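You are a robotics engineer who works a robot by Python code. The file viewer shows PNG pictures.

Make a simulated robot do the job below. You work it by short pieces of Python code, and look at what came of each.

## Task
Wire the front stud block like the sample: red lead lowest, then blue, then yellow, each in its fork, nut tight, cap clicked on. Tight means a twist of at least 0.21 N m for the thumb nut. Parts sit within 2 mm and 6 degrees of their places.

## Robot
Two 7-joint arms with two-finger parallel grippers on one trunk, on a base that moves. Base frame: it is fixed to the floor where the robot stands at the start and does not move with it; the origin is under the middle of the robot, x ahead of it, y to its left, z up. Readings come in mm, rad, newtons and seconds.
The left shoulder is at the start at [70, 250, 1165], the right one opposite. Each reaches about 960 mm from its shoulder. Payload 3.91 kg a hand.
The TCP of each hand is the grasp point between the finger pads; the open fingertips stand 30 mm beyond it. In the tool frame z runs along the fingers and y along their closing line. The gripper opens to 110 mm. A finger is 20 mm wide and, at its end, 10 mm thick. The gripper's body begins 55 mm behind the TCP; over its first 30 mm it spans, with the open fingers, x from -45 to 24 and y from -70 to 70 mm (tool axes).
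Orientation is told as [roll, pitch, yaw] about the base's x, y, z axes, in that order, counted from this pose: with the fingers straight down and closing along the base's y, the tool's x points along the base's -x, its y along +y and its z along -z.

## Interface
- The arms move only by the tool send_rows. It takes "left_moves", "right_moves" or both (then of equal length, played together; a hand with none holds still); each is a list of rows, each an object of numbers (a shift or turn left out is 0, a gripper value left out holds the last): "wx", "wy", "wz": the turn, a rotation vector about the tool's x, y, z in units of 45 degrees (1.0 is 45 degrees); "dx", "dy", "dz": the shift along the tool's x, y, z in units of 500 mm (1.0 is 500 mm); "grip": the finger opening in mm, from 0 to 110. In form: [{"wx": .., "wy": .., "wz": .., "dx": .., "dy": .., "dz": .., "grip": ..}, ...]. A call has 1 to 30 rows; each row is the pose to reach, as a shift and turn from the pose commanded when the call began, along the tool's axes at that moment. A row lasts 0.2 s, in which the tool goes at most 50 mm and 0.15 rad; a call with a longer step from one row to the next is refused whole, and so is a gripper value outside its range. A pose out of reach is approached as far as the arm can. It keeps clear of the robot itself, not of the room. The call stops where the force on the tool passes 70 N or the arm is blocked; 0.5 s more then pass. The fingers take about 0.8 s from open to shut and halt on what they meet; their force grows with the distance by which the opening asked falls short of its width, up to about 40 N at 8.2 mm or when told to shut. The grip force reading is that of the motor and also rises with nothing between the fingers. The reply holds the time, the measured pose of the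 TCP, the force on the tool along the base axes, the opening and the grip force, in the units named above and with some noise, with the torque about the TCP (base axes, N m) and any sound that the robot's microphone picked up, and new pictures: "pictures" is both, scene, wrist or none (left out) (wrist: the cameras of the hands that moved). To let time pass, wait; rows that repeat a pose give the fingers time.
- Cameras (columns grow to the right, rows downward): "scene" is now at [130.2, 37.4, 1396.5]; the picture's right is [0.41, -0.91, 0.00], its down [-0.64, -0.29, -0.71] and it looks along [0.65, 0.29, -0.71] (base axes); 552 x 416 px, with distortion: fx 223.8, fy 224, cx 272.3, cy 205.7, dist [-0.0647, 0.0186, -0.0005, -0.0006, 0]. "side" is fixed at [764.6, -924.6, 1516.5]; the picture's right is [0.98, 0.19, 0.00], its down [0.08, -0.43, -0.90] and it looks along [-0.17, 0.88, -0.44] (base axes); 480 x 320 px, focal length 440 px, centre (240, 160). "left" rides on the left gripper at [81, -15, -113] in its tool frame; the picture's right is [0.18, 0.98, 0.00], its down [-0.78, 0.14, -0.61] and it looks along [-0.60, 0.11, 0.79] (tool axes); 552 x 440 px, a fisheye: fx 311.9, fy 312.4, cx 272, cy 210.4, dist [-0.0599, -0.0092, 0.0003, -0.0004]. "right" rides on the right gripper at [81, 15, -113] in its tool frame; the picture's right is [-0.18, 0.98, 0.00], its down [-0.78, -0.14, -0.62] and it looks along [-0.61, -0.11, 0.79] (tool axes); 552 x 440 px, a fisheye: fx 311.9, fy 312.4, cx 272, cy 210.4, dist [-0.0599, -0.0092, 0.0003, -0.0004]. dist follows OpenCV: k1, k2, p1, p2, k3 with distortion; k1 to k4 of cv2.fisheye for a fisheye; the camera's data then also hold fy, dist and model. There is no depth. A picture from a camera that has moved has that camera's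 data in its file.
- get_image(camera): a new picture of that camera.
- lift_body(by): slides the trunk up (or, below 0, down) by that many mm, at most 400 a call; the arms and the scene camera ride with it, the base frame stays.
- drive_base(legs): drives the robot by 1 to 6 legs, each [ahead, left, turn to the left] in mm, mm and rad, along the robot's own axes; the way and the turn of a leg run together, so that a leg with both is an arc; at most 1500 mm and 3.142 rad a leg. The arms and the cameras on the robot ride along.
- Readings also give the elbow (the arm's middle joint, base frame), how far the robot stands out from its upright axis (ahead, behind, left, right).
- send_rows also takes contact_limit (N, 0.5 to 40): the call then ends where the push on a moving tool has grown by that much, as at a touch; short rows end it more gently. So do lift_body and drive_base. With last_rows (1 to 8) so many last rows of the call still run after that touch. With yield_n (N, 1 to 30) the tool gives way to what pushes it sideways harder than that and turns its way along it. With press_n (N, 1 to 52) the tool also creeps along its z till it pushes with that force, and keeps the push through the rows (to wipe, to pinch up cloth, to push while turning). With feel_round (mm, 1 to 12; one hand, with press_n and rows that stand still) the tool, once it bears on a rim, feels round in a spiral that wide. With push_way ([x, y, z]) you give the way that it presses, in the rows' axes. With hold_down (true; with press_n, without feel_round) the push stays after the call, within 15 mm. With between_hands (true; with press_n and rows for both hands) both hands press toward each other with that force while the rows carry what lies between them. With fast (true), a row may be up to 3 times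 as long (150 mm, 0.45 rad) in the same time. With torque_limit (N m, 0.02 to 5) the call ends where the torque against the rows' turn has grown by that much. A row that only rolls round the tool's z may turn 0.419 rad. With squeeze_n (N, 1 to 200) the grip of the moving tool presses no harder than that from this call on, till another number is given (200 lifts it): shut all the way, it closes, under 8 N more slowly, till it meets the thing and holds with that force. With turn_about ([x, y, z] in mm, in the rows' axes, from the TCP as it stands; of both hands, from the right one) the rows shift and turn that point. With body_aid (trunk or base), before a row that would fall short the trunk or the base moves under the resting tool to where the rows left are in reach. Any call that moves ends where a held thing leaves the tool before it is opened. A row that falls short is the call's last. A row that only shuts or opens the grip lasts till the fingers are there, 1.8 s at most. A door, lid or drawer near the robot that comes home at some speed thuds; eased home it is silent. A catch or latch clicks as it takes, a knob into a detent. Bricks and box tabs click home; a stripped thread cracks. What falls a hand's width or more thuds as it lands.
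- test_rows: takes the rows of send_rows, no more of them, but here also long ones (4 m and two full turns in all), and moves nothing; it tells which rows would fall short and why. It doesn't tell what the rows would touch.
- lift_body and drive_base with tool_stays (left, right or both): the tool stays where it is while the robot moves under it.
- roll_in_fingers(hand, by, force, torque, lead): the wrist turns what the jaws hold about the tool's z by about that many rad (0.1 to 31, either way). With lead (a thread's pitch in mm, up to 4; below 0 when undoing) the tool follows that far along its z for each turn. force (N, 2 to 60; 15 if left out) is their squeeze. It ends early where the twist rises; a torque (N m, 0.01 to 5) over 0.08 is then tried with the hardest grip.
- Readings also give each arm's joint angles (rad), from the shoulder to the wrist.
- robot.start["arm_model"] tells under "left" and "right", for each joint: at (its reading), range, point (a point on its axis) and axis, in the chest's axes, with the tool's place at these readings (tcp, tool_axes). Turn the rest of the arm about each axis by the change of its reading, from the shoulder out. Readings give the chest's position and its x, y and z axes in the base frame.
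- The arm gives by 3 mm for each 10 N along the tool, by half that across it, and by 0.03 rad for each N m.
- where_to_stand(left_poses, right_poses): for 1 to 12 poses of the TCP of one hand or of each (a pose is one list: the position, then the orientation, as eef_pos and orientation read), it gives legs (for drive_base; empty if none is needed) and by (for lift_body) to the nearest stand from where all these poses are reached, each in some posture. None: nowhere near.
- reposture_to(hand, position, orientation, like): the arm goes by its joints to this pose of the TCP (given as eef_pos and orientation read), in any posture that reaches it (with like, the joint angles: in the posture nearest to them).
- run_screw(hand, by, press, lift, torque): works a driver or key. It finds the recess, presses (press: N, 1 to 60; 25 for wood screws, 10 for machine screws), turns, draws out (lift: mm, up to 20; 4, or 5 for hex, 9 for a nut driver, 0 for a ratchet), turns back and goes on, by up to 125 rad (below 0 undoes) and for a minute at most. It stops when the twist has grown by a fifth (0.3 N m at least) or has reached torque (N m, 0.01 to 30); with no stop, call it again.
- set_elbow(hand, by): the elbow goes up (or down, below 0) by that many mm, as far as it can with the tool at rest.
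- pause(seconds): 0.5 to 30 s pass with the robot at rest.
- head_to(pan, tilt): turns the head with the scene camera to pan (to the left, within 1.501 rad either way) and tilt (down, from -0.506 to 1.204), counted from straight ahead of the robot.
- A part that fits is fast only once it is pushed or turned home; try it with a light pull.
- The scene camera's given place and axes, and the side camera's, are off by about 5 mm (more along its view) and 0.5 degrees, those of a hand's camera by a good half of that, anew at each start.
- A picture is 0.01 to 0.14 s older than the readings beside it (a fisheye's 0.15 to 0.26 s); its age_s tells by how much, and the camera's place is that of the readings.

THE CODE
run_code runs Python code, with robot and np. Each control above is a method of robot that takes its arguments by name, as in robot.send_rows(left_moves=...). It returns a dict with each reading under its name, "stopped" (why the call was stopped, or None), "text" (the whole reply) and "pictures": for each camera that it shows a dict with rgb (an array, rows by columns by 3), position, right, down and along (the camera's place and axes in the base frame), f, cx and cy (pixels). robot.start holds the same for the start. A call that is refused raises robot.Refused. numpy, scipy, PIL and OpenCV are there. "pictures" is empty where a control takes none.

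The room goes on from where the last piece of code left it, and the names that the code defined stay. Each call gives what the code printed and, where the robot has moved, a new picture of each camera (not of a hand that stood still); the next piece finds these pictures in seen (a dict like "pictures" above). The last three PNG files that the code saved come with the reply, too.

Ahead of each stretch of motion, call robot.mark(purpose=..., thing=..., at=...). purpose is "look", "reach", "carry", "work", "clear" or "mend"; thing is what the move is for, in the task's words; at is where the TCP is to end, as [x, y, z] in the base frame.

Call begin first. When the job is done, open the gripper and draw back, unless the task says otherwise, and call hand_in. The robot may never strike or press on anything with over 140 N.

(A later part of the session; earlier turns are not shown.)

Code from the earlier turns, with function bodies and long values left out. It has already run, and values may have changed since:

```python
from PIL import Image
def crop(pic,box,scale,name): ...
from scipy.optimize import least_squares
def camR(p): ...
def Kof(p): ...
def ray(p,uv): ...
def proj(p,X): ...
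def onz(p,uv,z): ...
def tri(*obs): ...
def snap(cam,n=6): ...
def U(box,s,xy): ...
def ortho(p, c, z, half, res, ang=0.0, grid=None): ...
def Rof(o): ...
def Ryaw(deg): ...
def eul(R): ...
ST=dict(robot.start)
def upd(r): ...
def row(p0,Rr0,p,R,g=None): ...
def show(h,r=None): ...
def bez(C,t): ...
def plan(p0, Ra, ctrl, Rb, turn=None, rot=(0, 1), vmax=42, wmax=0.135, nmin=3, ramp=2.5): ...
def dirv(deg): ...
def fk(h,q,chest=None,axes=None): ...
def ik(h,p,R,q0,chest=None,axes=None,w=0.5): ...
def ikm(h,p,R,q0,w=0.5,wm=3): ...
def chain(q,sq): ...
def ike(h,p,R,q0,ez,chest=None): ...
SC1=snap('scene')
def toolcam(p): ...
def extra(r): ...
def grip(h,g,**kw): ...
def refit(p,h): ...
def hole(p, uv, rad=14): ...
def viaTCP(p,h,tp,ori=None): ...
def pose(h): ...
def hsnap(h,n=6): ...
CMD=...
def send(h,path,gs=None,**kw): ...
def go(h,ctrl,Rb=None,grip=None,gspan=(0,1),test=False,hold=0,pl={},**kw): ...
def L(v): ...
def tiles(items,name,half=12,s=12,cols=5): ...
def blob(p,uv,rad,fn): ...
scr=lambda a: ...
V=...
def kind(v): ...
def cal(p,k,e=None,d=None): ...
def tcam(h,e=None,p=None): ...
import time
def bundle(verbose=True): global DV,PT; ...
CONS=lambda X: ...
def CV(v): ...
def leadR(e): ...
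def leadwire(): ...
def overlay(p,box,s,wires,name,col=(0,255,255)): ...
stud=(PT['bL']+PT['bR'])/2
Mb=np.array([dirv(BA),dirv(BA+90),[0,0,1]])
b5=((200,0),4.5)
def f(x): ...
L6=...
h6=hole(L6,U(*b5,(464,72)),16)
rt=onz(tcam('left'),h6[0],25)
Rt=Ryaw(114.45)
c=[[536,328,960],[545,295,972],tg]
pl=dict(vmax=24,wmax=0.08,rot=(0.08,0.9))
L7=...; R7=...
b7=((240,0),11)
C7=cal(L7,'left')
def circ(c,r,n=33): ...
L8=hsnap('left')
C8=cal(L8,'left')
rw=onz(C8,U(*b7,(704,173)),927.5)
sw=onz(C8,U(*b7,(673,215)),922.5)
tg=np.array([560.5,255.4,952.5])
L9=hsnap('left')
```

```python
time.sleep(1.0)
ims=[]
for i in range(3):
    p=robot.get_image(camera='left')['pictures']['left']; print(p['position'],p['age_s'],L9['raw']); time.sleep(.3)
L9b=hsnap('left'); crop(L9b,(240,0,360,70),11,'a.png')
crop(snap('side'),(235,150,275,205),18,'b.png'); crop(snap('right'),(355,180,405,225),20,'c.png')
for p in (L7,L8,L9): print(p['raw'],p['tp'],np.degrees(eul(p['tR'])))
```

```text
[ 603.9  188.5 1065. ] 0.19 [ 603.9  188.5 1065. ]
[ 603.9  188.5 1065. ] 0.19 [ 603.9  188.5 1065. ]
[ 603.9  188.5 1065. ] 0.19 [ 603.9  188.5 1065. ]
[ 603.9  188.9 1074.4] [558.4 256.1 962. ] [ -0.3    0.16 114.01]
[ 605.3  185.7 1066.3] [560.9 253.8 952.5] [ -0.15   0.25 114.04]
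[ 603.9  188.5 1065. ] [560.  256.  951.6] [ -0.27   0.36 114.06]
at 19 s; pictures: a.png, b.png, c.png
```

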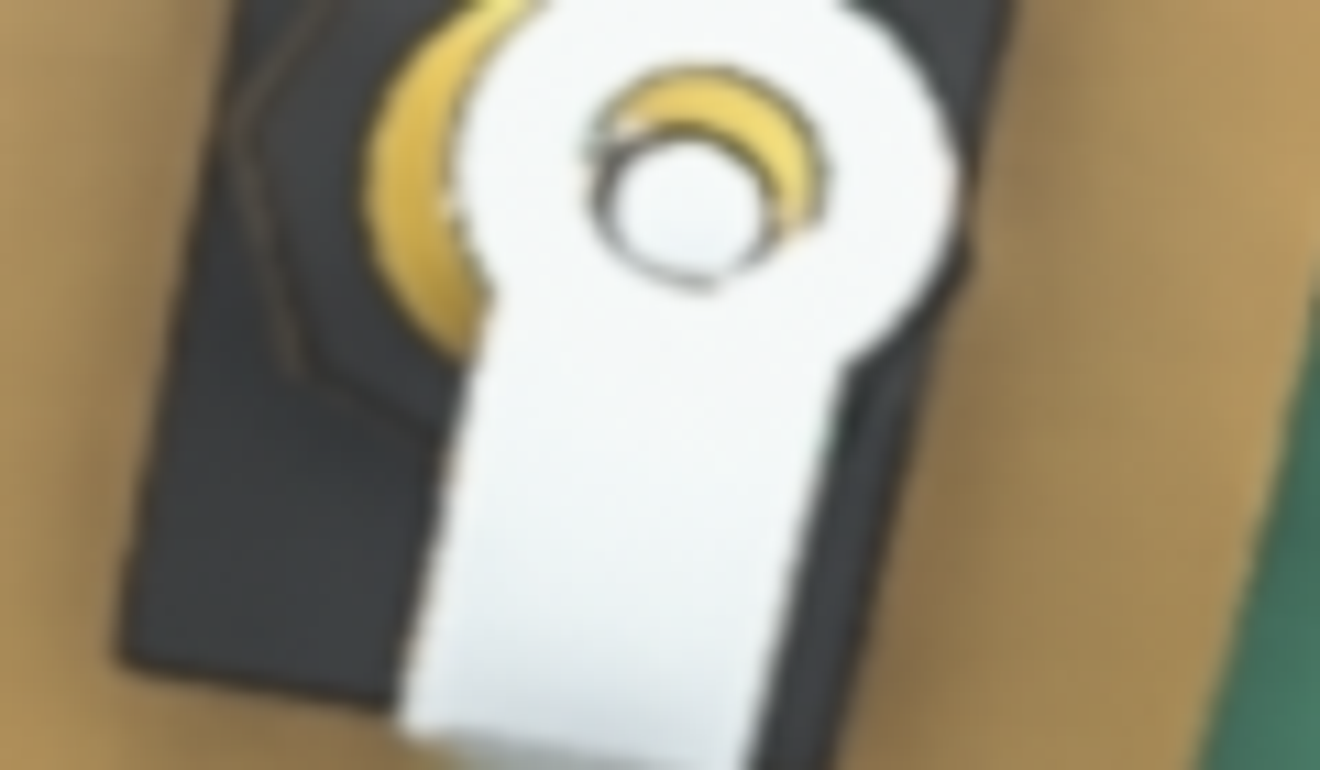

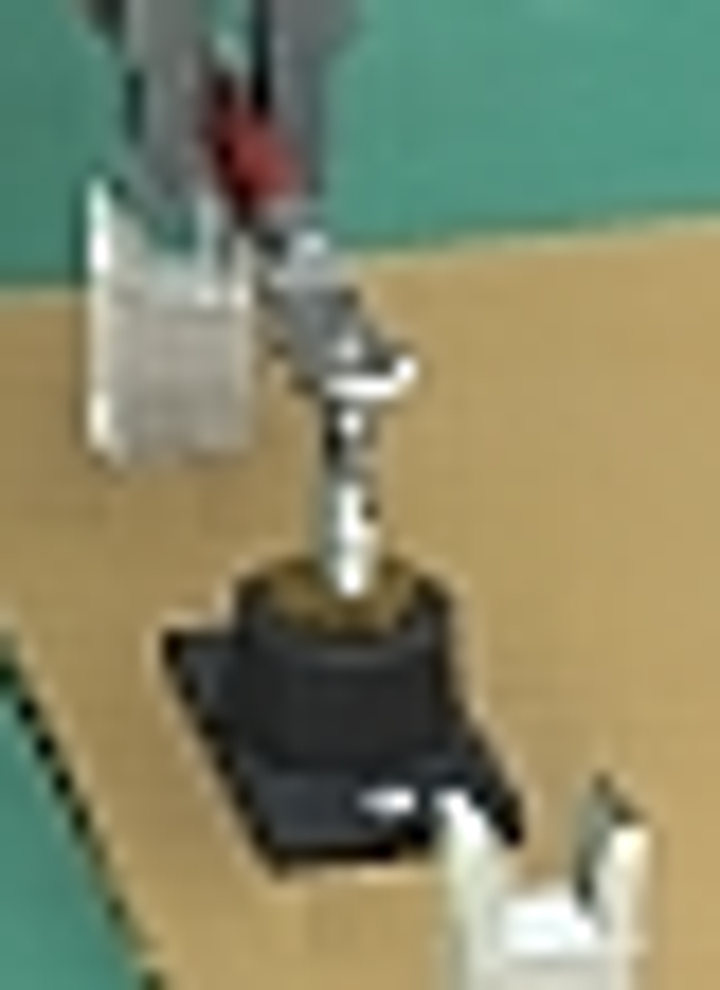

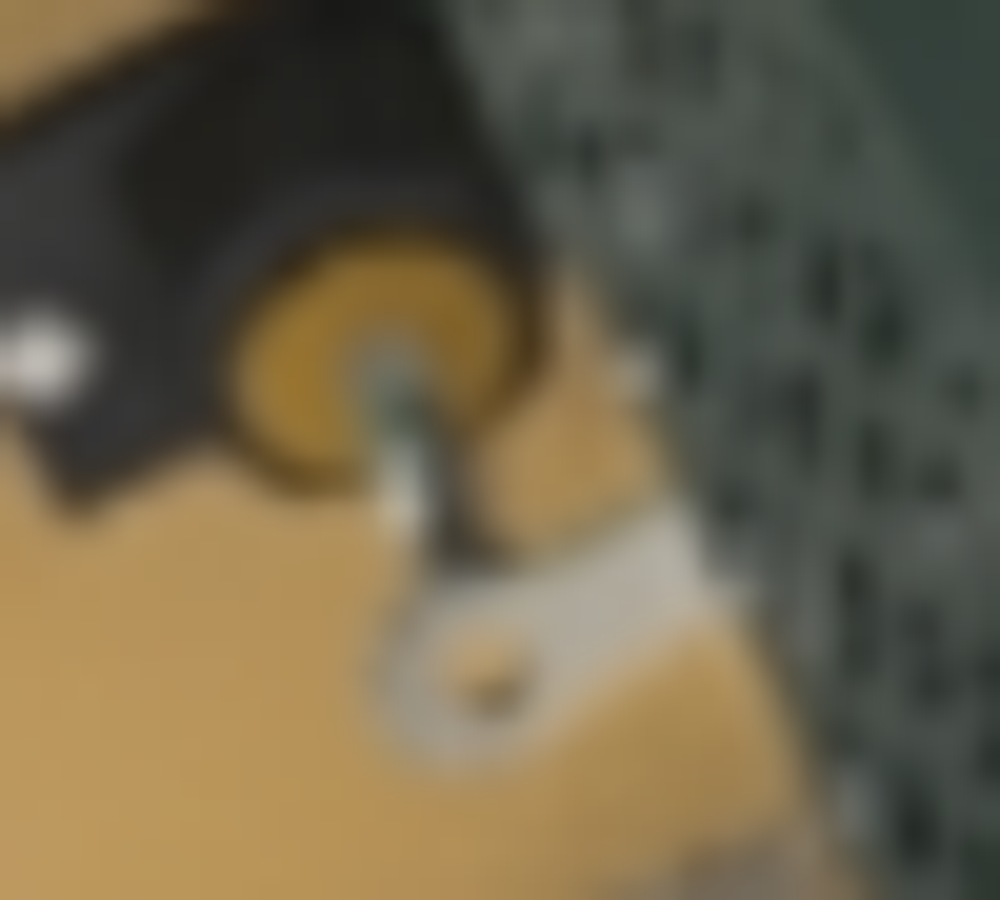

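```python
r=upd(robot.pause(seconds=0.5)); show('left',r); extra(r)
L10=hsnap('left'); V['L10']=L10; crop(L10,(240,0,360,70),11,'a.png'); print(L10['raw'],L10['tR'].T@(L10['raw']-L10['tp']))
```

```text
left t 19.6 pos [560.1, 256.0, 951.6] ori [ -0.23   0.23 114.13] F [0.6, -0.9, -0.7] T [-0.02, -0.02, -0.03] gap 10.2 gf 28.7 stop None
   q [1.14, 0.836, -1.065, 1.885, 1.342, -1.815, 2.937] elbow [331.9, 536.5, 1057.7]
   extra {'left_mean force': [0.0, 0.13, -0.51], 'right_mean force': [0.18, -0.11, 0.17]}
[ 603.9  188.5 1064.9] [  80.16  -13.01 -112.77]
at 20 s; pictures: scene, side, a.png
```

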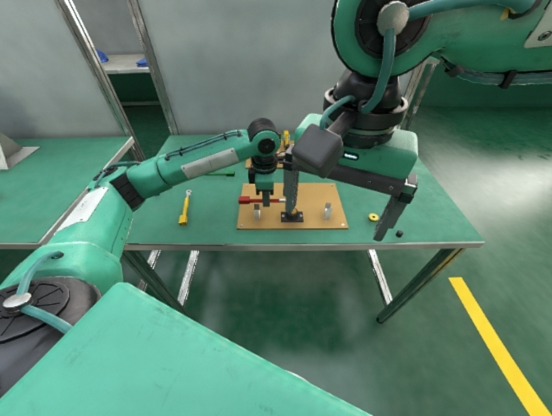

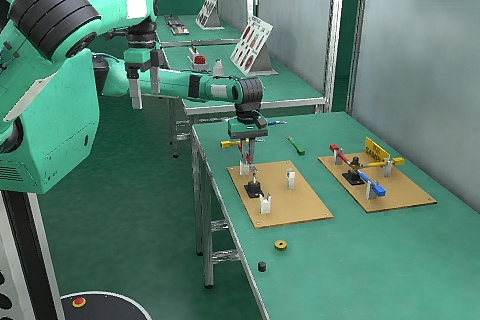

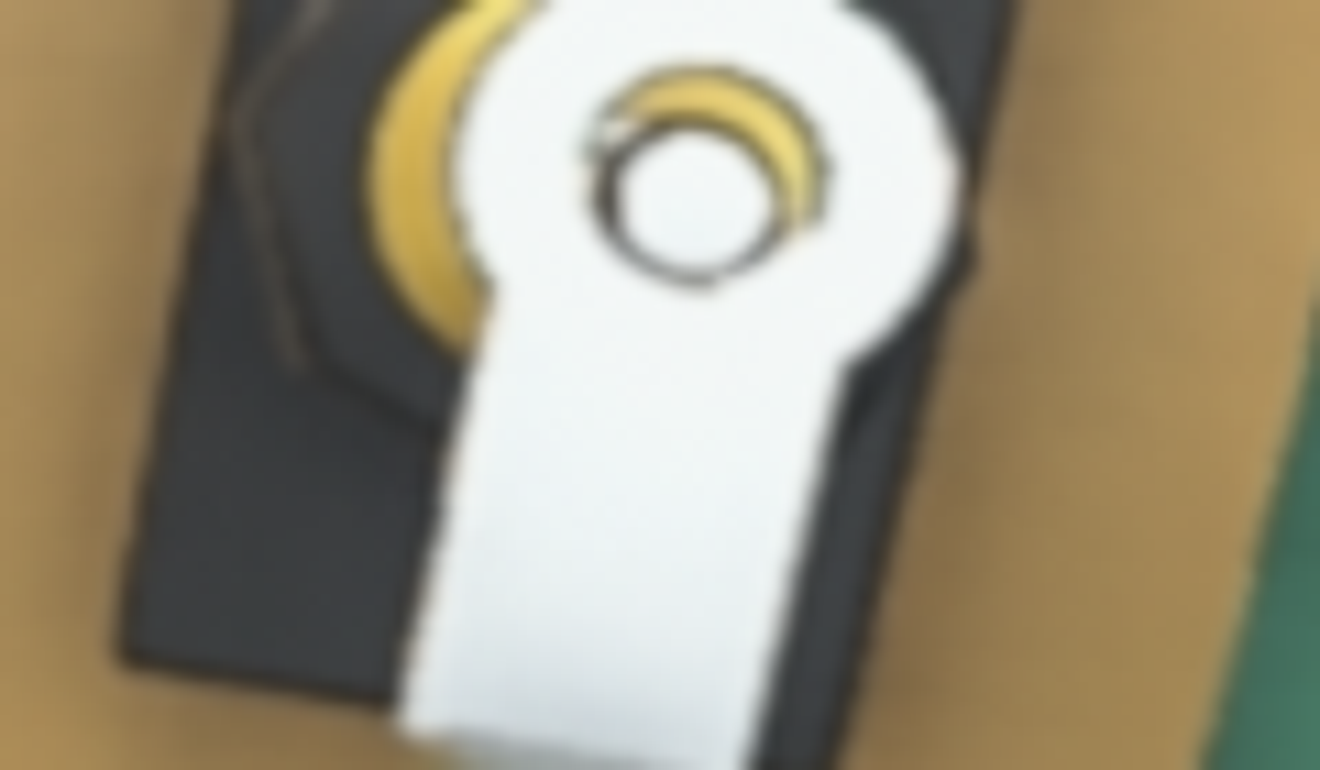

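```python
C=cal(L10,'left')
rw=onz(C,U(*b7,(706,174)),927); sw=onz(C,U(*b7,(695,199)),922.5); d=(sw-rw)*[1,1,0]; print(d,sw)
p0,Ra=CMD['left']; p1=p0+d
zs=[951.8,949,945,940,935,930,925,921.5,919,917,915,913]
r=send('left',[(np.array([p1[0],p1[1],z]),Ra) for z in zs],contact_limit=3)
L11=hsnap('left'); crop(L11,(220,0,380,200),6,'a.png')
crop(snap('side'),(225,145,285,210),16,'b.png'); crop(snap('right'),(340,130,480,230),9,'c.png')
```

```text
[-0.68  0.97 -0.  ] [592.32 182.89 922.5 ]
12 rows left t 22.8 pos [559.5, 257.2, 915.2] ori [ -0.23   0.17 114.13] F [-0.3, 0.0, 0.8] T [0.01, 0.0, -0.02] gap 10.2 gf 29.7 stop stopped in row 12 (left hand): the force on the tool changed by as much as was asked; the commanded pose now lies on the row's line, as far along as the tool got
   q [1.08, 0.841, -1.086, 1.874, 1.285, -1.758, 2.92] elbow [322.8, 538.6, 1044.1]
   extra {"left joints allow a turn about the tool's z of": [5.934, -0.175], 'stopped in row 12 (left hand)': "the force on the tool changed by as much as was asked; the commanded pose now lies on the row's line, as far along as the tool got"}
   meas-cmd [0. 0. 0.]
at 23 s; pictures: scene, left, side, a.png, b.png, c.png
```

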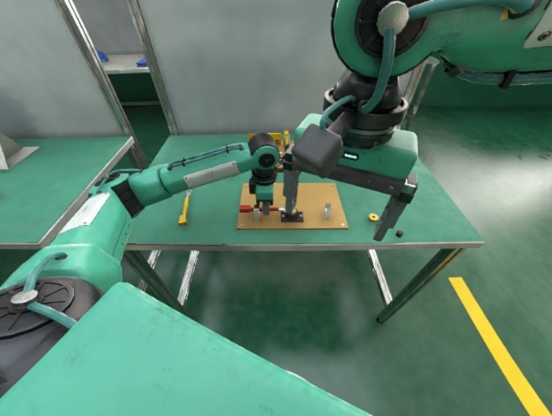

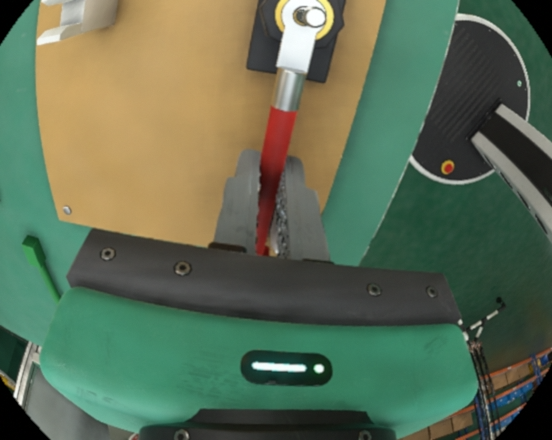

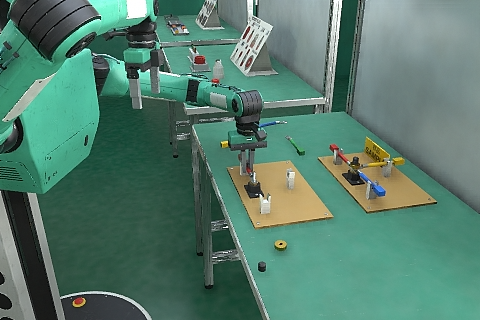

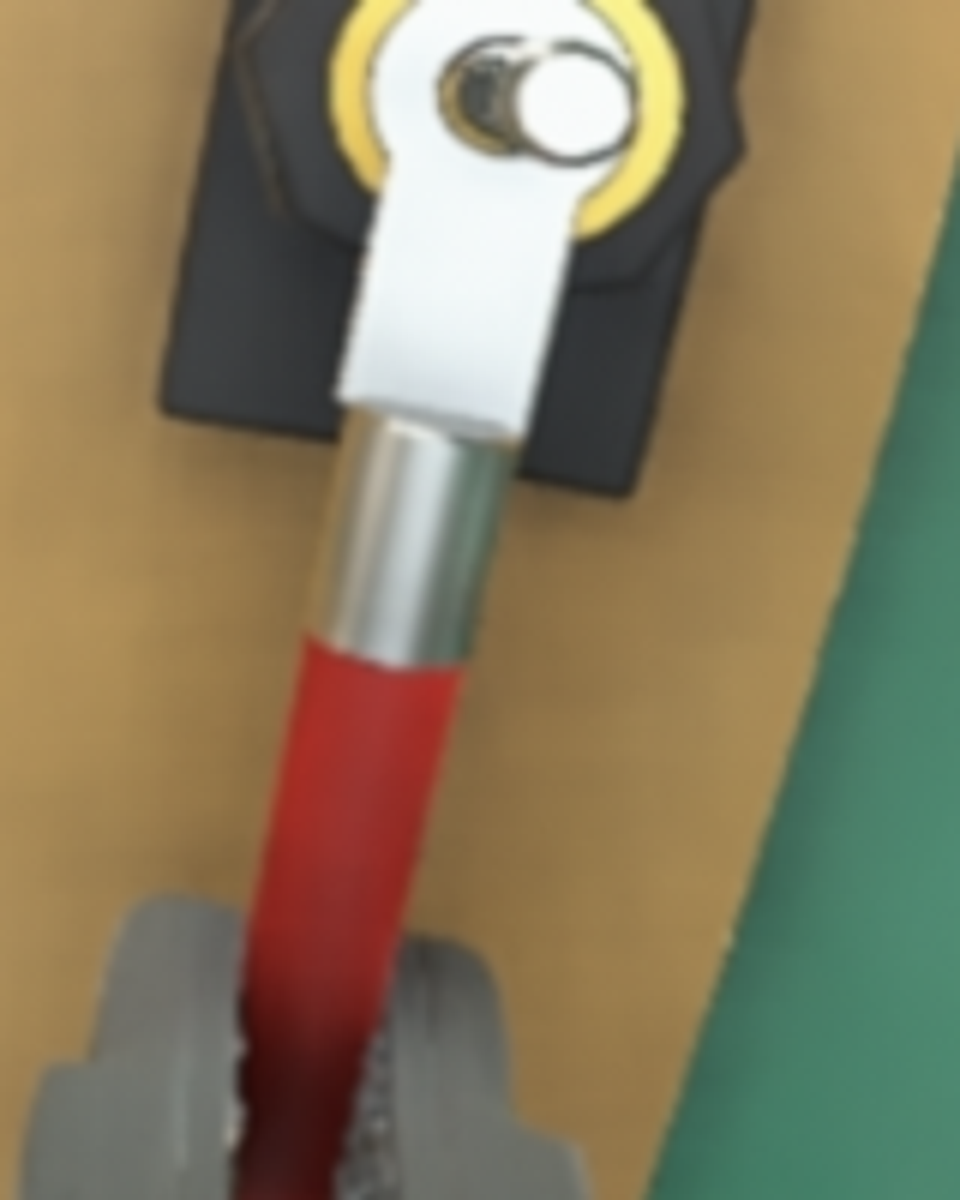

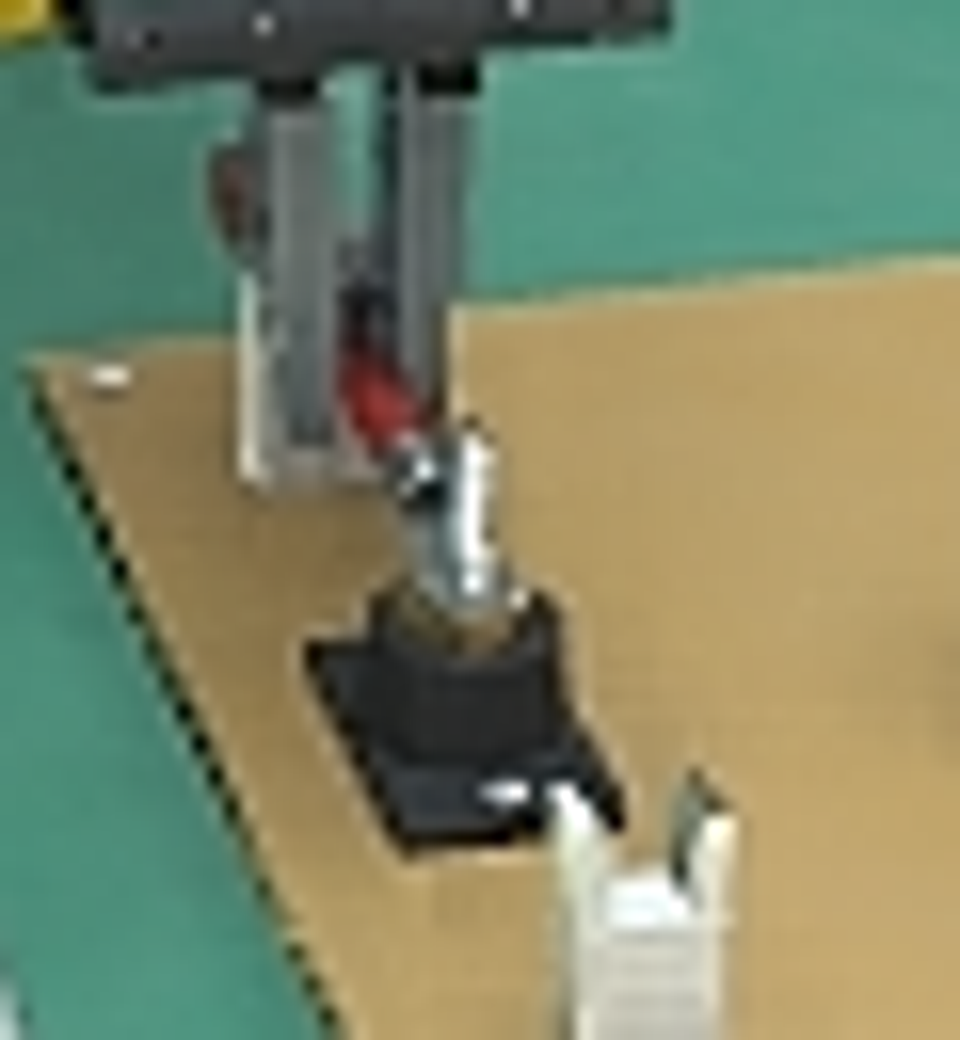

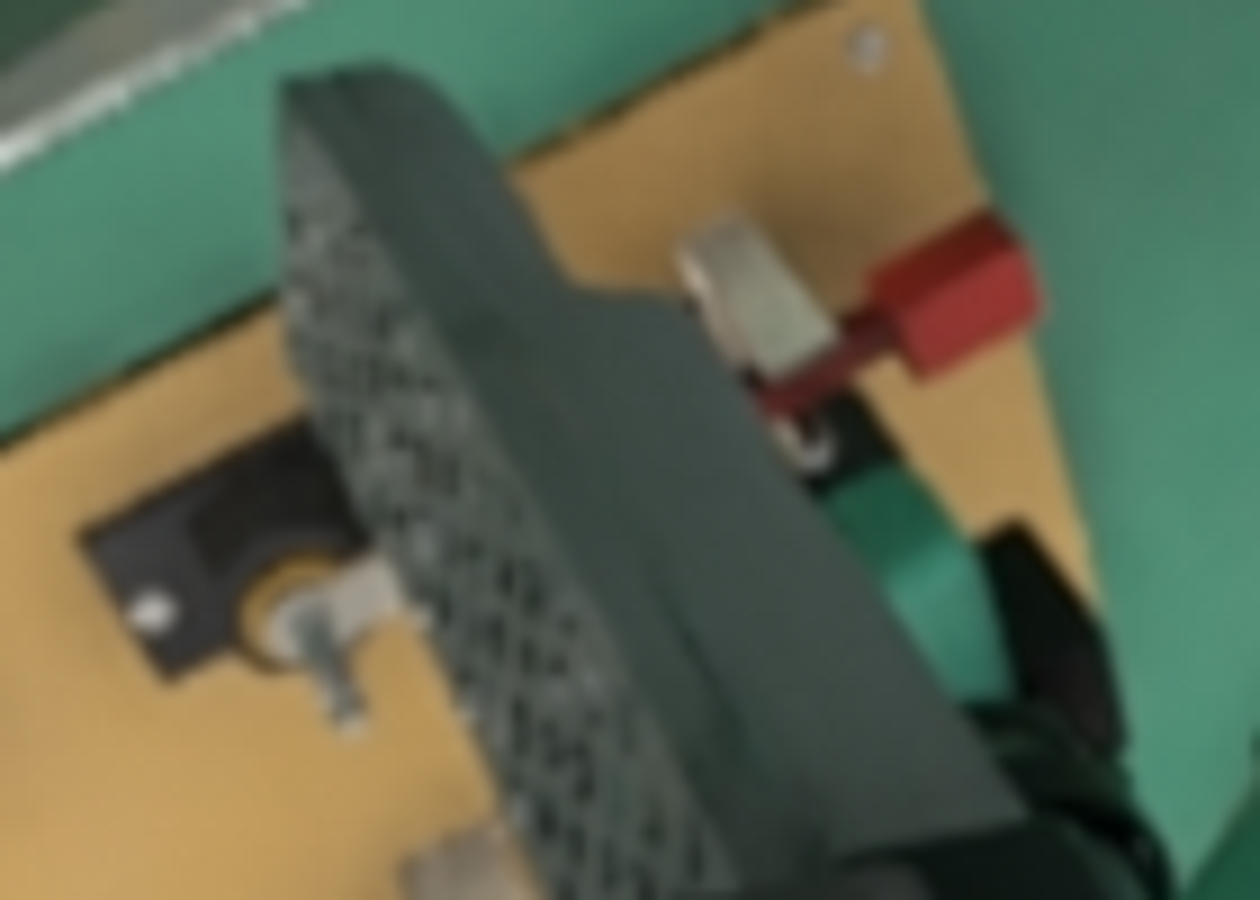

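```python
V['L11']=L11; V['sc1']=SC1
a=onz(cal(SC1,'scene'),U((140,120),5,(112,247)),851.8); b=onz(cal(SC1,'scene'),U((140,120),5,(82,349)),862.6)
a2=onz(CV('sd0'),U((200,100),5,(423,111)),851.8); b2=onz(CV('sd0'),U((200,100),5,(264,126)),862.6)
print(a,b,a2,b2,np.linalg.norm(a-b))
a=(a+a2)/2;b=(b+b2)/2; yb=np.degrees(np.arctan2(*(b-a)[[1,0]])); pgb=a+80*dirv(yb); print(yb,pgb)
robot.mark(purpose='clear',thing='red lead',at=[556,275,975])
grip('left',28)
go('left',[[559.5,257.2,960],[559,260,975],[555,285,980]],Ryaw(84),pl=dict(rot=(0.3,1),vmax=25,wmax=0.145,ramp=1.5))
pre=np.array([pgb[0],pgb[1],915]); c=[[545,450,1000],[pgb[0],pgb[1],1000],pre]; pl=dict(turn=-227,wmax=0.146,ramp=2)
if go('left',c,Ryaw(yb),test=1,pl=pl):
    robot.mark(purpose='reach',thing='blue lead',at=L([pgb[0],pgb[1],879]))
    go('left',c,Ryaw(yb),pl=pl)
    L12=hsnap('left'); V['L12']=L12
    Image.fromarray(ortho(cal(L12,'left'),L12['tp'],855.5,(50,100),0.2,np.degrees(eul(L12['tR'])[2])+180,10)).save('a.png')
crop(snap('side'),(225,145,285,210),16,'b.png'); crop(snap('right'),(340,130,480,230),9,'c.png')
```

```text
[624.1  770.54 851.8 ] [508.61 683.91 862.6 ] [625.33 776.44 851.8 ] [505.72 690.96 862.6 ] 144.77786853753238
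-143.7931194685833 [560.17 726.23 851.8 ]
left t 23.4 pos [559.3, 257.5, 913.9] ori [ -0.23   0.17 114.13] F [1.0, 1.1, 0.8] T [0.02, -0.01, 0.0] gap 28.1 gf 0.0 stop None
   q [1.08, 0.84, -1.087, 1.876, 1.286, -1.758, 2.922] elbow [320.9, 537.6, 1042.1]
   extra {'left_mean force': [-0.44, 0.01, 0.91], 'right_mean force': [-0.31, 0.05, 0.14], "left joints allow a turn about the tool's z of": [5.934, -0.175]}
7 rows left t 25.2 pos [554.3, 286.1, 979.7] ori [ 0.17  0.34 84.05] F [-0.1, 0.3, 0.2] T [-0.01, 0.07, 0.0] gap 28.1 gf 0.0 stop None
   q [1.237, 0.92, -1.121, 1.895, 1.436, -1.801, 2.381] elbow [313.8, 560.5, 1087.3]
   extra {"left joints allow a turn about the tool's z of": [5.236, -0.524]}
   meas-cmd [-0.7  1.1 -0.3]
30 rows
left hand would fall short: row 24, 25, 26, 27, 28, 29, 30 (row 24: joint 6, 7 at its end (1 is at the shoulder); short by 1.0 mm and 1.134 rad; another posture of the arm reaches the last pose; with body_aid the robot looks for a place from which the rows are in reach)
at 25 s; pictures: scene, left, side, b.png, c.png
```

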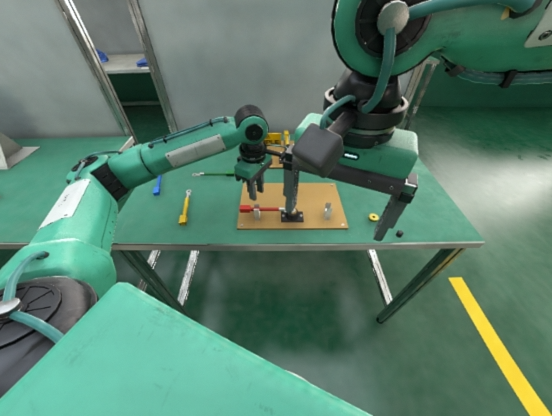

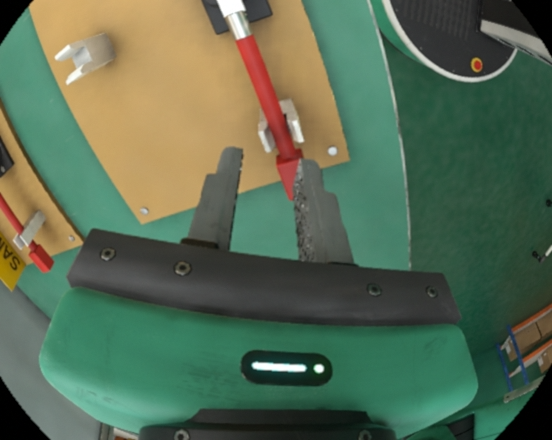

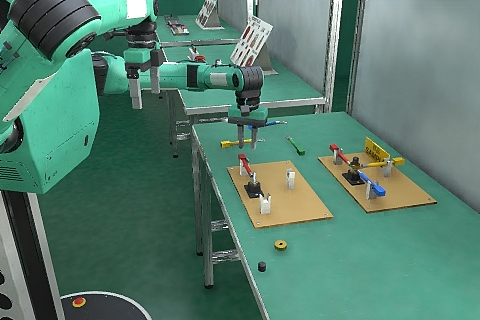

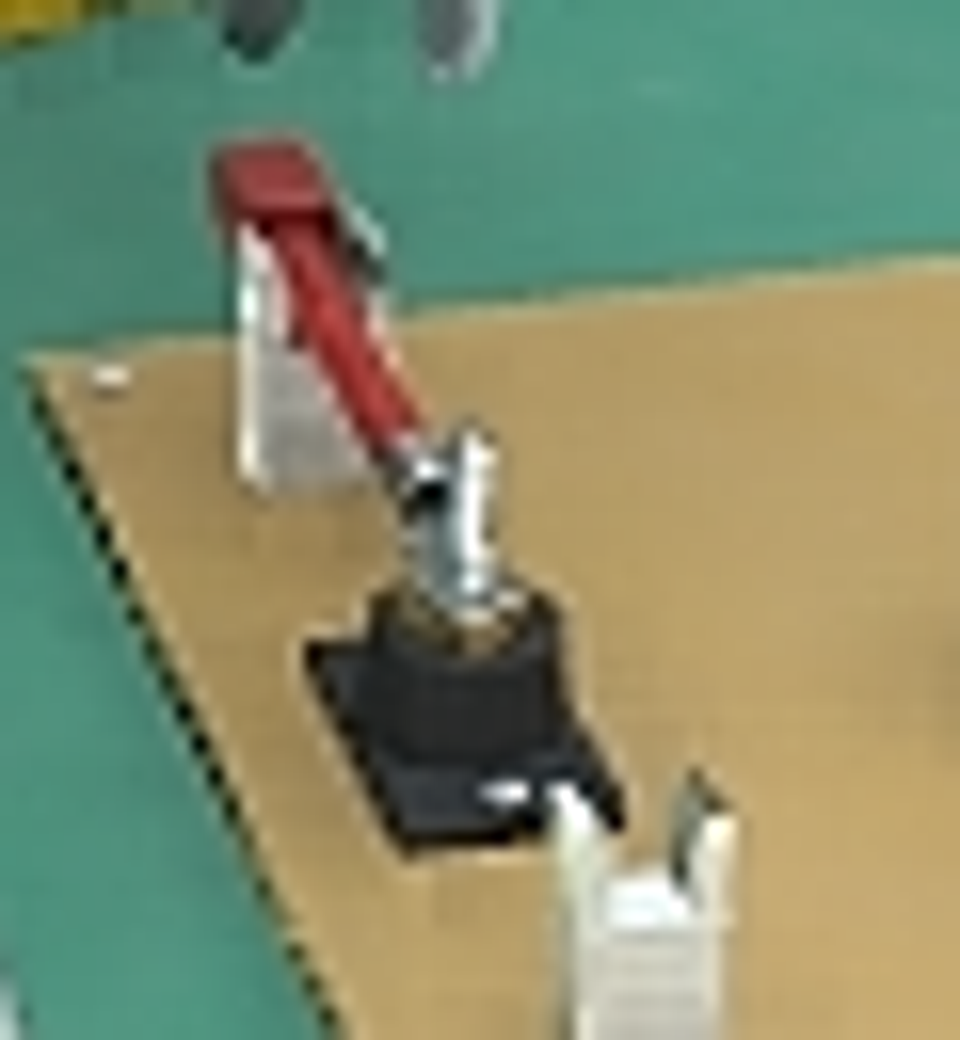

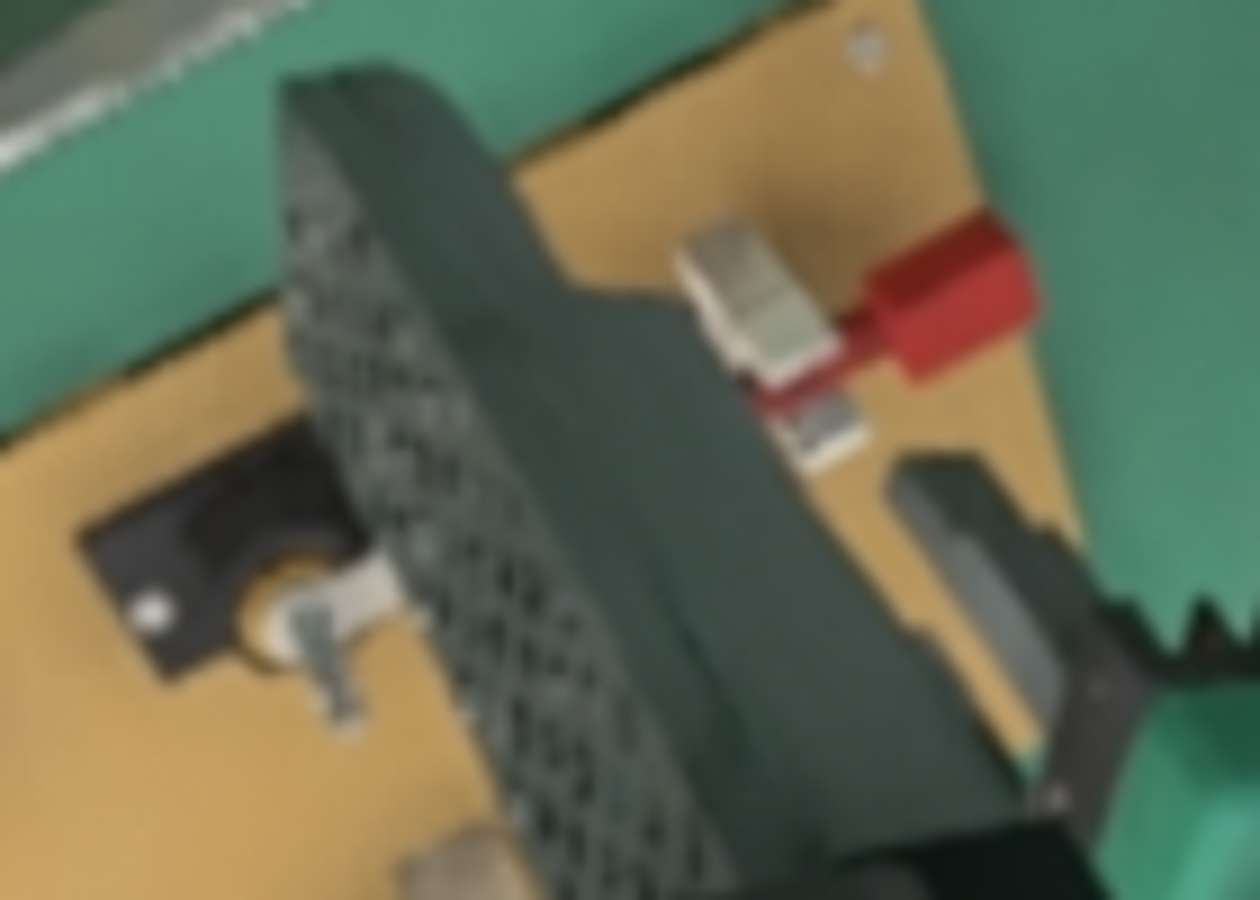

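```python
L12=hsnap('left'); V['L12']=L12
pre=np.array([pgb[0],pgb[1],930])
qg,e,el=ike('left',pre,Ryaw(yb),np.array([1.27,1.25,-1.39,1.02,1.54,-1.44,-2.72]),1165); print(qg,e,el)
qa=np.array(ST['left_joint angles']); zs=[]
for u in np.linspace(0,1,9):
    a_,b_,pt,_=fk('left',qa+(qg-qa)*u); print(a_,np.degrees(eul(b_)),pt[3]); zs.append(a_[2])
if min(zs)>925:
    robot.mark(purpose='reach',thing='blue lead',at=L([pgb[0],pgb[1],879]))
    r=upd(robot.reposture_to(hand='left',position=pre.tolist(),orientation=[0,0,float(np.radians(yb))],like=qg.tolist())); show('left',r); extra(r)
    CMD['left']=(pre.copy(),Ryaw(yb))
    L13=hsnap('left'); V['L13']=L13
    Image.fromarray(ortho(cal(L13,'left'),L13['tp'],855.5,(50,100),0.2,np.degrees(eul(L13['tR'])[2])+180,10)).save('a.png')
    crop(L13,(200,0,380,270),4.5,'b.png')
    p0,Ra=CMD['left']
    sq=[([pgb[0],pgb[1],879],yb),([570,650,950],-135),([600,400,975],-100),(stud*[1,1,0]+80*dirv(-65.5)+[0,0,965],-65.5),(stud*[1,1,0]+80*dirv(-65.5)+[0,0,920],-65.5),([620,130,980],-70),([550,350,980],-110),(np.array([561,577,879])+80*dirv(-147),-147),([570,400,980],-60),(stud*[1,1,0]+80*dirv(24.5)+[0,0,965],24.5),(stud*[1,1,0]+80*dirv(24.5)+[0,0,923],24.5)]
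    print(robot.test_rows(left_moves=[row(p0,Ra,p,Ryaw(y)) for p,y in sq])['text'])
```

```text
[ 1.59  1.28 -1.73  1.06  1.65 -1.44 -2.73] 5.975865306557833e-13 [ 205.91  627.4  1165.  ]
[551.92 283.88 982.05] [ 0.03  0.11 84.05] [ 315.96  557.77 1089.84]
[572.14 324.03 970.71] [ 1.52  1.14 54.64] [ 305.81  568.53 1103.2 ]
[588.65 369.84 960.48] [ 1.13  2.99 25.62] [ 294.45  578.75 1115.6 ]
[600.5  420.9  951.62] [-0.87  3.82 -3.13] [ 281.97  588.42 1126.95]
[606.76 476.57 944.27] [ -2.97   2.82 -31.61] [ 268.43  597.51 1137.16]
[606.56 536.02 938.5 ] [ -3.69   0.63 -59.79] [ 253.95  605.98 1146.14]
[599.13 598.25 934.28] [ -2.66  -1.2  -87.83] [ 238.63  613.8  1153.81]
[583.81 662.09 931.51] [  -0.86   -1.41 -115.84] [ 222.58  620.95 1160.12]
[560.17 726.23 930.  ] [   0.      0.   -143.79] [ 205.91  627.4  1165.  ]
left t 31.4 pos [560.8, 727.3, 928.9] ori [   0.06   -0.29 -143.58] F [-0.2, 1.2, -0.4] T [-0.01, 0.02, -0.02] gap 28.1 gf 0.0 stop None
   q [1.52, 1.286, -1.623, 1.077, 1.609, -1.475, -2.719] elbow [200.0, 626.2, 1157.9]
every row is in reach
at 31 s; pictures: scene, left, side, a.png, b.png
```

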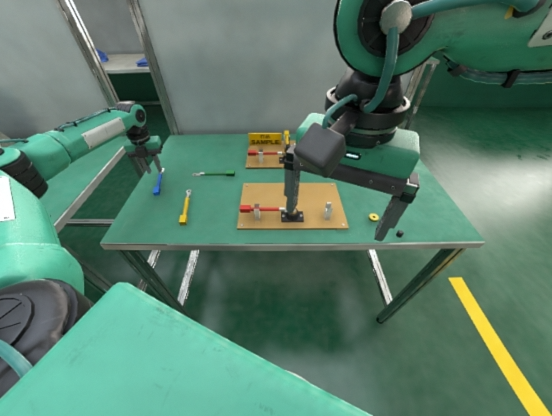

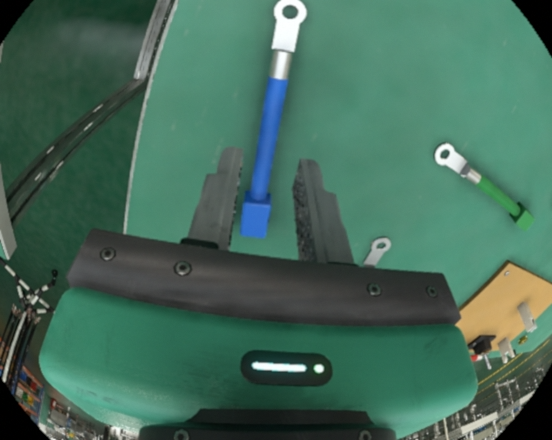

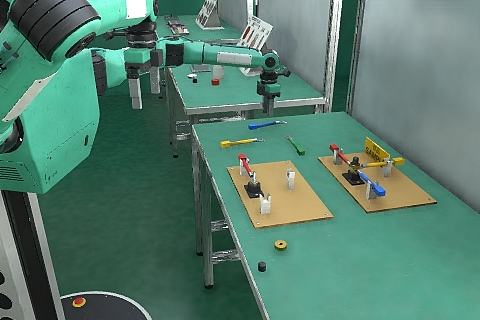

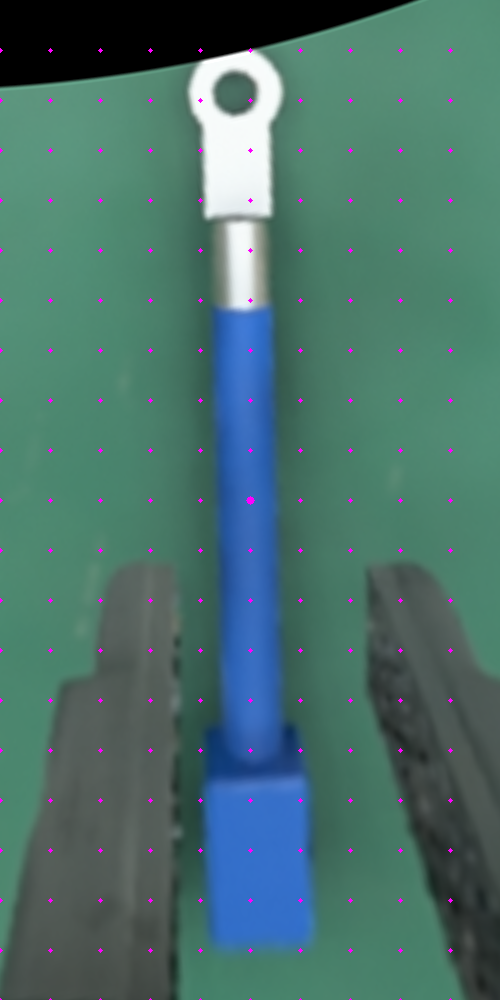

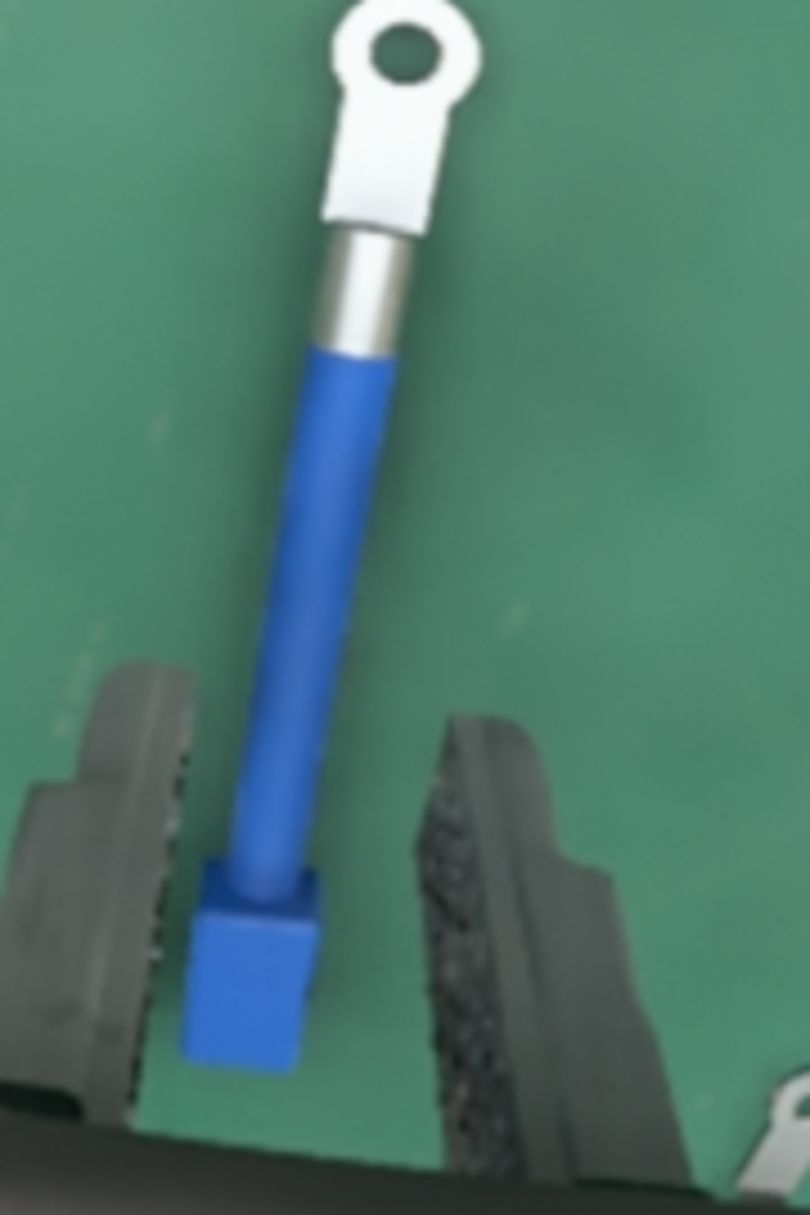

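```python
def fitlead(C,LO,x0):
    def f(x): return np.concatenate([w*(proj(C,x[:3]+leadR([0,0,x[3]])@np.array(X,float))-uv) for uv,X,w in LO])
    s=least_squares(f,x0); print('lead',s.x,np.abs(s.fun).max()); return s.x
hh=hole(L13,U(*b5,(406,54)),11)
LO=[(hh[0],[0,0,0],2),(U(*b5,(322,219)),[25.2,-7,0],1),(U(*b5,(426,236)),[25.2,7,0],1),(U(*b5,(308,344)),[43,-6,4],1),(U(*b5,(397,357)),[43,6,4],1),(U(*b5,(198,911)),[133,-10,11],1),(U(*b5,(321,921)),[133,10,11],1),(U(*b5,(182,1059)),[165,-10,11],1),(U(*b5,(296,1072)),[165,10,11],1)]
x=fitlead(cal(L13,'left'),LO,[624,772,852,-143])
def grasp_target(x,p,G=79):
    pg=x[:3]+G*dirv(x[3]); d=(pg-p['tp'])*[1,1,0]; dy=x[3]-np.degrees(eul(p['tR'])[2])
    return CMD['left'][0]+d, Ryaw(np.degrees(eul(CMD['left'][1])[2])+dy)
pg,Rg=grasp_target(x,L13); print(pg,np.degrees(eul(Rg)))
go('left',[[pg[0],pg[1],910],[pg[0],pg[1],886]],Rg,pl=dict(vmax=20,ramp=2))
r=send('left',[(np.array([pg[0],pg[1],z]),Rg) for z in (883.5,881.5,880,878.5,877,875.5)],contact_limit=3)
L14=hsnap('left'); V['L14']=L14
Image.fromarray(ortho(cal(L14,'left'),L14['tp'],L14['tp'][2]-23,(50,100),0.2,np.degrees(eul(L14['tR'])[2])+180,10)).save('a.png')
```

```text
lead [ 624.76  777.56  850.06 -142.06] 0.9065388184928338
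[561.82 727.92 930.  ] [   0.      0.   -142.14]
5 rows left t 32.8 pos [561.4, 727.1, 884.5] ori [   0.     -0.11 -142.21] F [-0.4, 0.3, -0.2] T [0.0, -0.01, 0.0] gap 28.1 gf 0.1 stop None
   q [1.431, 1.267, -1.625, 1.049, 1.628, -1.384, -2.704] elbow [209.2, 624.7, 1144.9]
   extra {"left joints allow a turn about the tool's z of": [0.175, -5.585]}
   meas-cmd [-0.42 -0.82 -1.5 ]
6 rows left t 34.4 pos [561.2, 726.0, 878.6] ori [   0.      0.   -142.21] F [-0.7, -0.5, 1.8] T [0.02, -0.04, 0.02] gap 28.1 gf 0.0 stop stopped in row 6 (left hand): the force on the tool changed by as much as was asked; the commanded pose now lies on the row's line, as far along as the tool got
   q [1.419, 1.26, -1.623, 1.037, 1.63, -1.375, -2.71] elbow [208.2, 626.6, 1144.4]
   extra {"left joints allow a turn about the tool's z of": [0.175, -5.585], 'stopped in row 6 (left hand)': "the force on the tool changed by as much as was asked; the commanded pose now lies on the row's line, as far along as the tool got"}
   meas-cmd [0. 0. 0.]
at 34 s; pictures: scene, left, side, a.png
```

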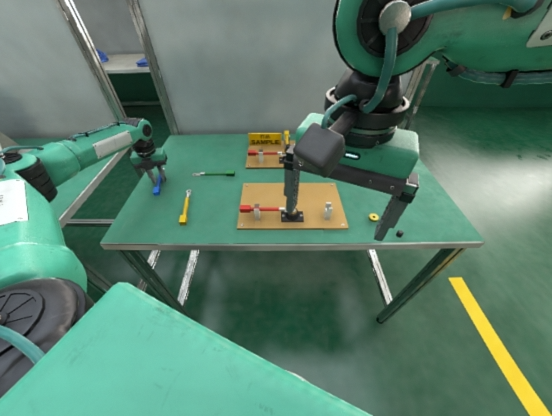

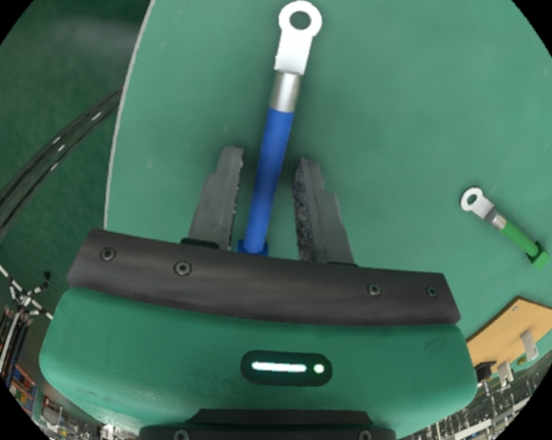

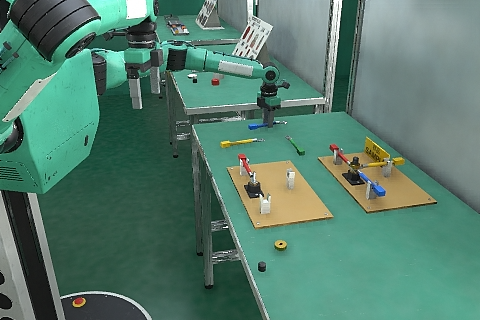

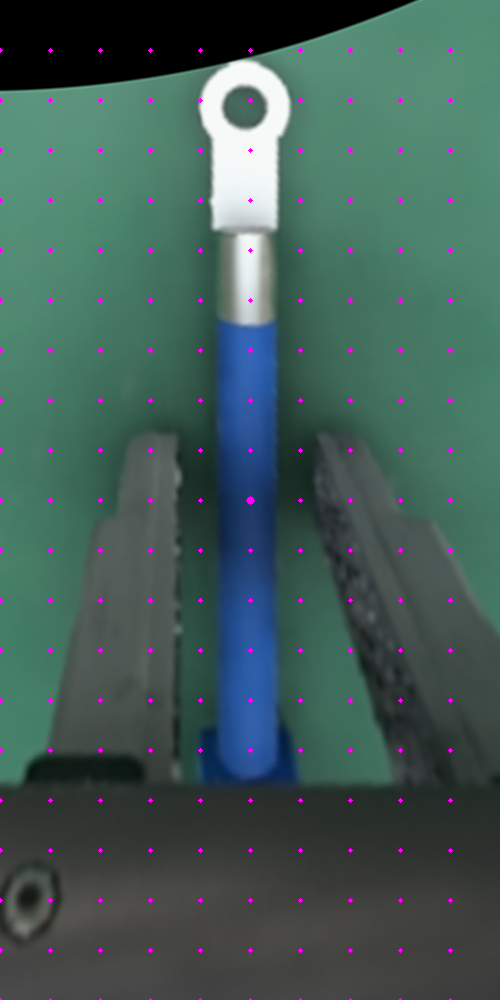

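```python
CMD['left']=(np.array([pg[0],pg[1],878.4]),Rg)
r=upd(robot.send_rows(left_moves=[dict(dz=-0.8/500,grip=20),dict(dz=-0.8/500,grip=0)],squeeze_n=30)); show('left',r); extra(r)
CMD['left']=(np.array([pg[0],pg[1],879.2]),Rg)
L15=hsnap('left'); h15=hole(L15,(301,19),16); rt=onz(tcam('left'),h15[0],27.6); print(rt,h15[:2])
studc=np.array([559.82,256.37,0])+(Ryaw(114.45)@np.array([80.73,-0.0,0]))*[1,1,0]; print('stud in command terms',studc)
Rt=Ryaw(-65.55); tg=np.array([593.0,182.6,957.5]); tg[:2]-=(Rt@rt)[:2]
c=[[pg[0],pg[1],990],[590,450,975],[tg[0]-3,tg[1]+20,995],tg]; pl=dict(vmax=38,wmax=0.1,rot=(0.08,0.95),ramp=3)
for p,R in plan(*CMD['left'],c,Rt,**pl): print(p,np.degrees(eul(R)[2]).round(0))
if 9<ST['left_finger_gap']<12 and go('left',c,Rt,test=1,pl=pl):
    robot.mark(purpose='carry',thing='blue lead',at=L([tg[0],tg[1],920]))
    go('left',c,Rt,pl=pl,hold=1)
    L16=hsnap('left'); V['L16']=L16; crop(L16,(240,0,360,70),11,'a.png'); crop(snap('side'),(225,145,305,225),12,'b.png')
    crop(snap('right'),(270,160,420,260),9,'c.png')
```

```text
left t 35.9 pos [560.7, 726.2, 879.0] ori [   0.11   -0.29 -142.27] F [-0.9, 0.5, 0.3] T [0.01, 0.04, -0.01] gap 10.4 gf 28.3 stop None
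   q [1.419, 1.262, -1.62, 1.038, 1.632, -1.379, -2.71] elbow [208.2, 626.6, 1144.4]
   extra {"left joints allow a turn about the tool's z of": [0.175, -5.585]}
[78.56 -0.28 27.6 ] (array([300.74,  19.67]), (18.23011589050293, 21.171890258789062))
stud in command terms [593.23 182.88   0.  ]
[561.85 727.59 885.31] -142.0
[562.39 722.35 902.77] -142.0
[564.44 702.09 925.22] -141.0
[567.73 669.77 942.08] -138.0
[571.28 634.9  952.92] -134.0
[574.92 599.18 960.47] -129.0
[578.61 563.08 966.  ] -124.0
[582.32 526.81 970.16] -119.0
[586.04 490.43 973.32] -114.0
[589.77 454.   975.72] -108.0
[593.52 417.53 977.5 ] -103.0
[597.27 381.04 978.75] -98.0
[601.04 344.54 979.51] -93.0
[604.81 308.03 979.8 ] -87.0
[608.59 271.53 979.57] -82.0
[612.4  235.03 978.71] -77.0
[616.22 198.57 976.98] -73.0
[620.07 162.22 973.76] -69.0
[623.31 132.28 968.54] -66.0
[625.23 115.39 961.85] -66.0
[625.77 111.2  957.5 ] -66.0
21 rows
every row is in reach
22 rows left t 40.5 pos [625.6, 111.5, 958.6] ori [  0.11   0.06 -65.78] F [0.3, -0.9, -1.0] T [0.0, 0.02, 0.03] gap 10.4 gf 27.6 stop None
   q [1.552, 0.508, -1.58, 1.588, 1.548, -1.552, -0.068] elbow [428.7, 427.5, 1158.1]
   extra {"left joints allow a turn about the tool's z of": [2.793, -2.967]}
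   meas-cmd [-0.17  0.3   1.1 ]
at 41 s; pictures: scene, left, side, a.png, b.png, c.png
```

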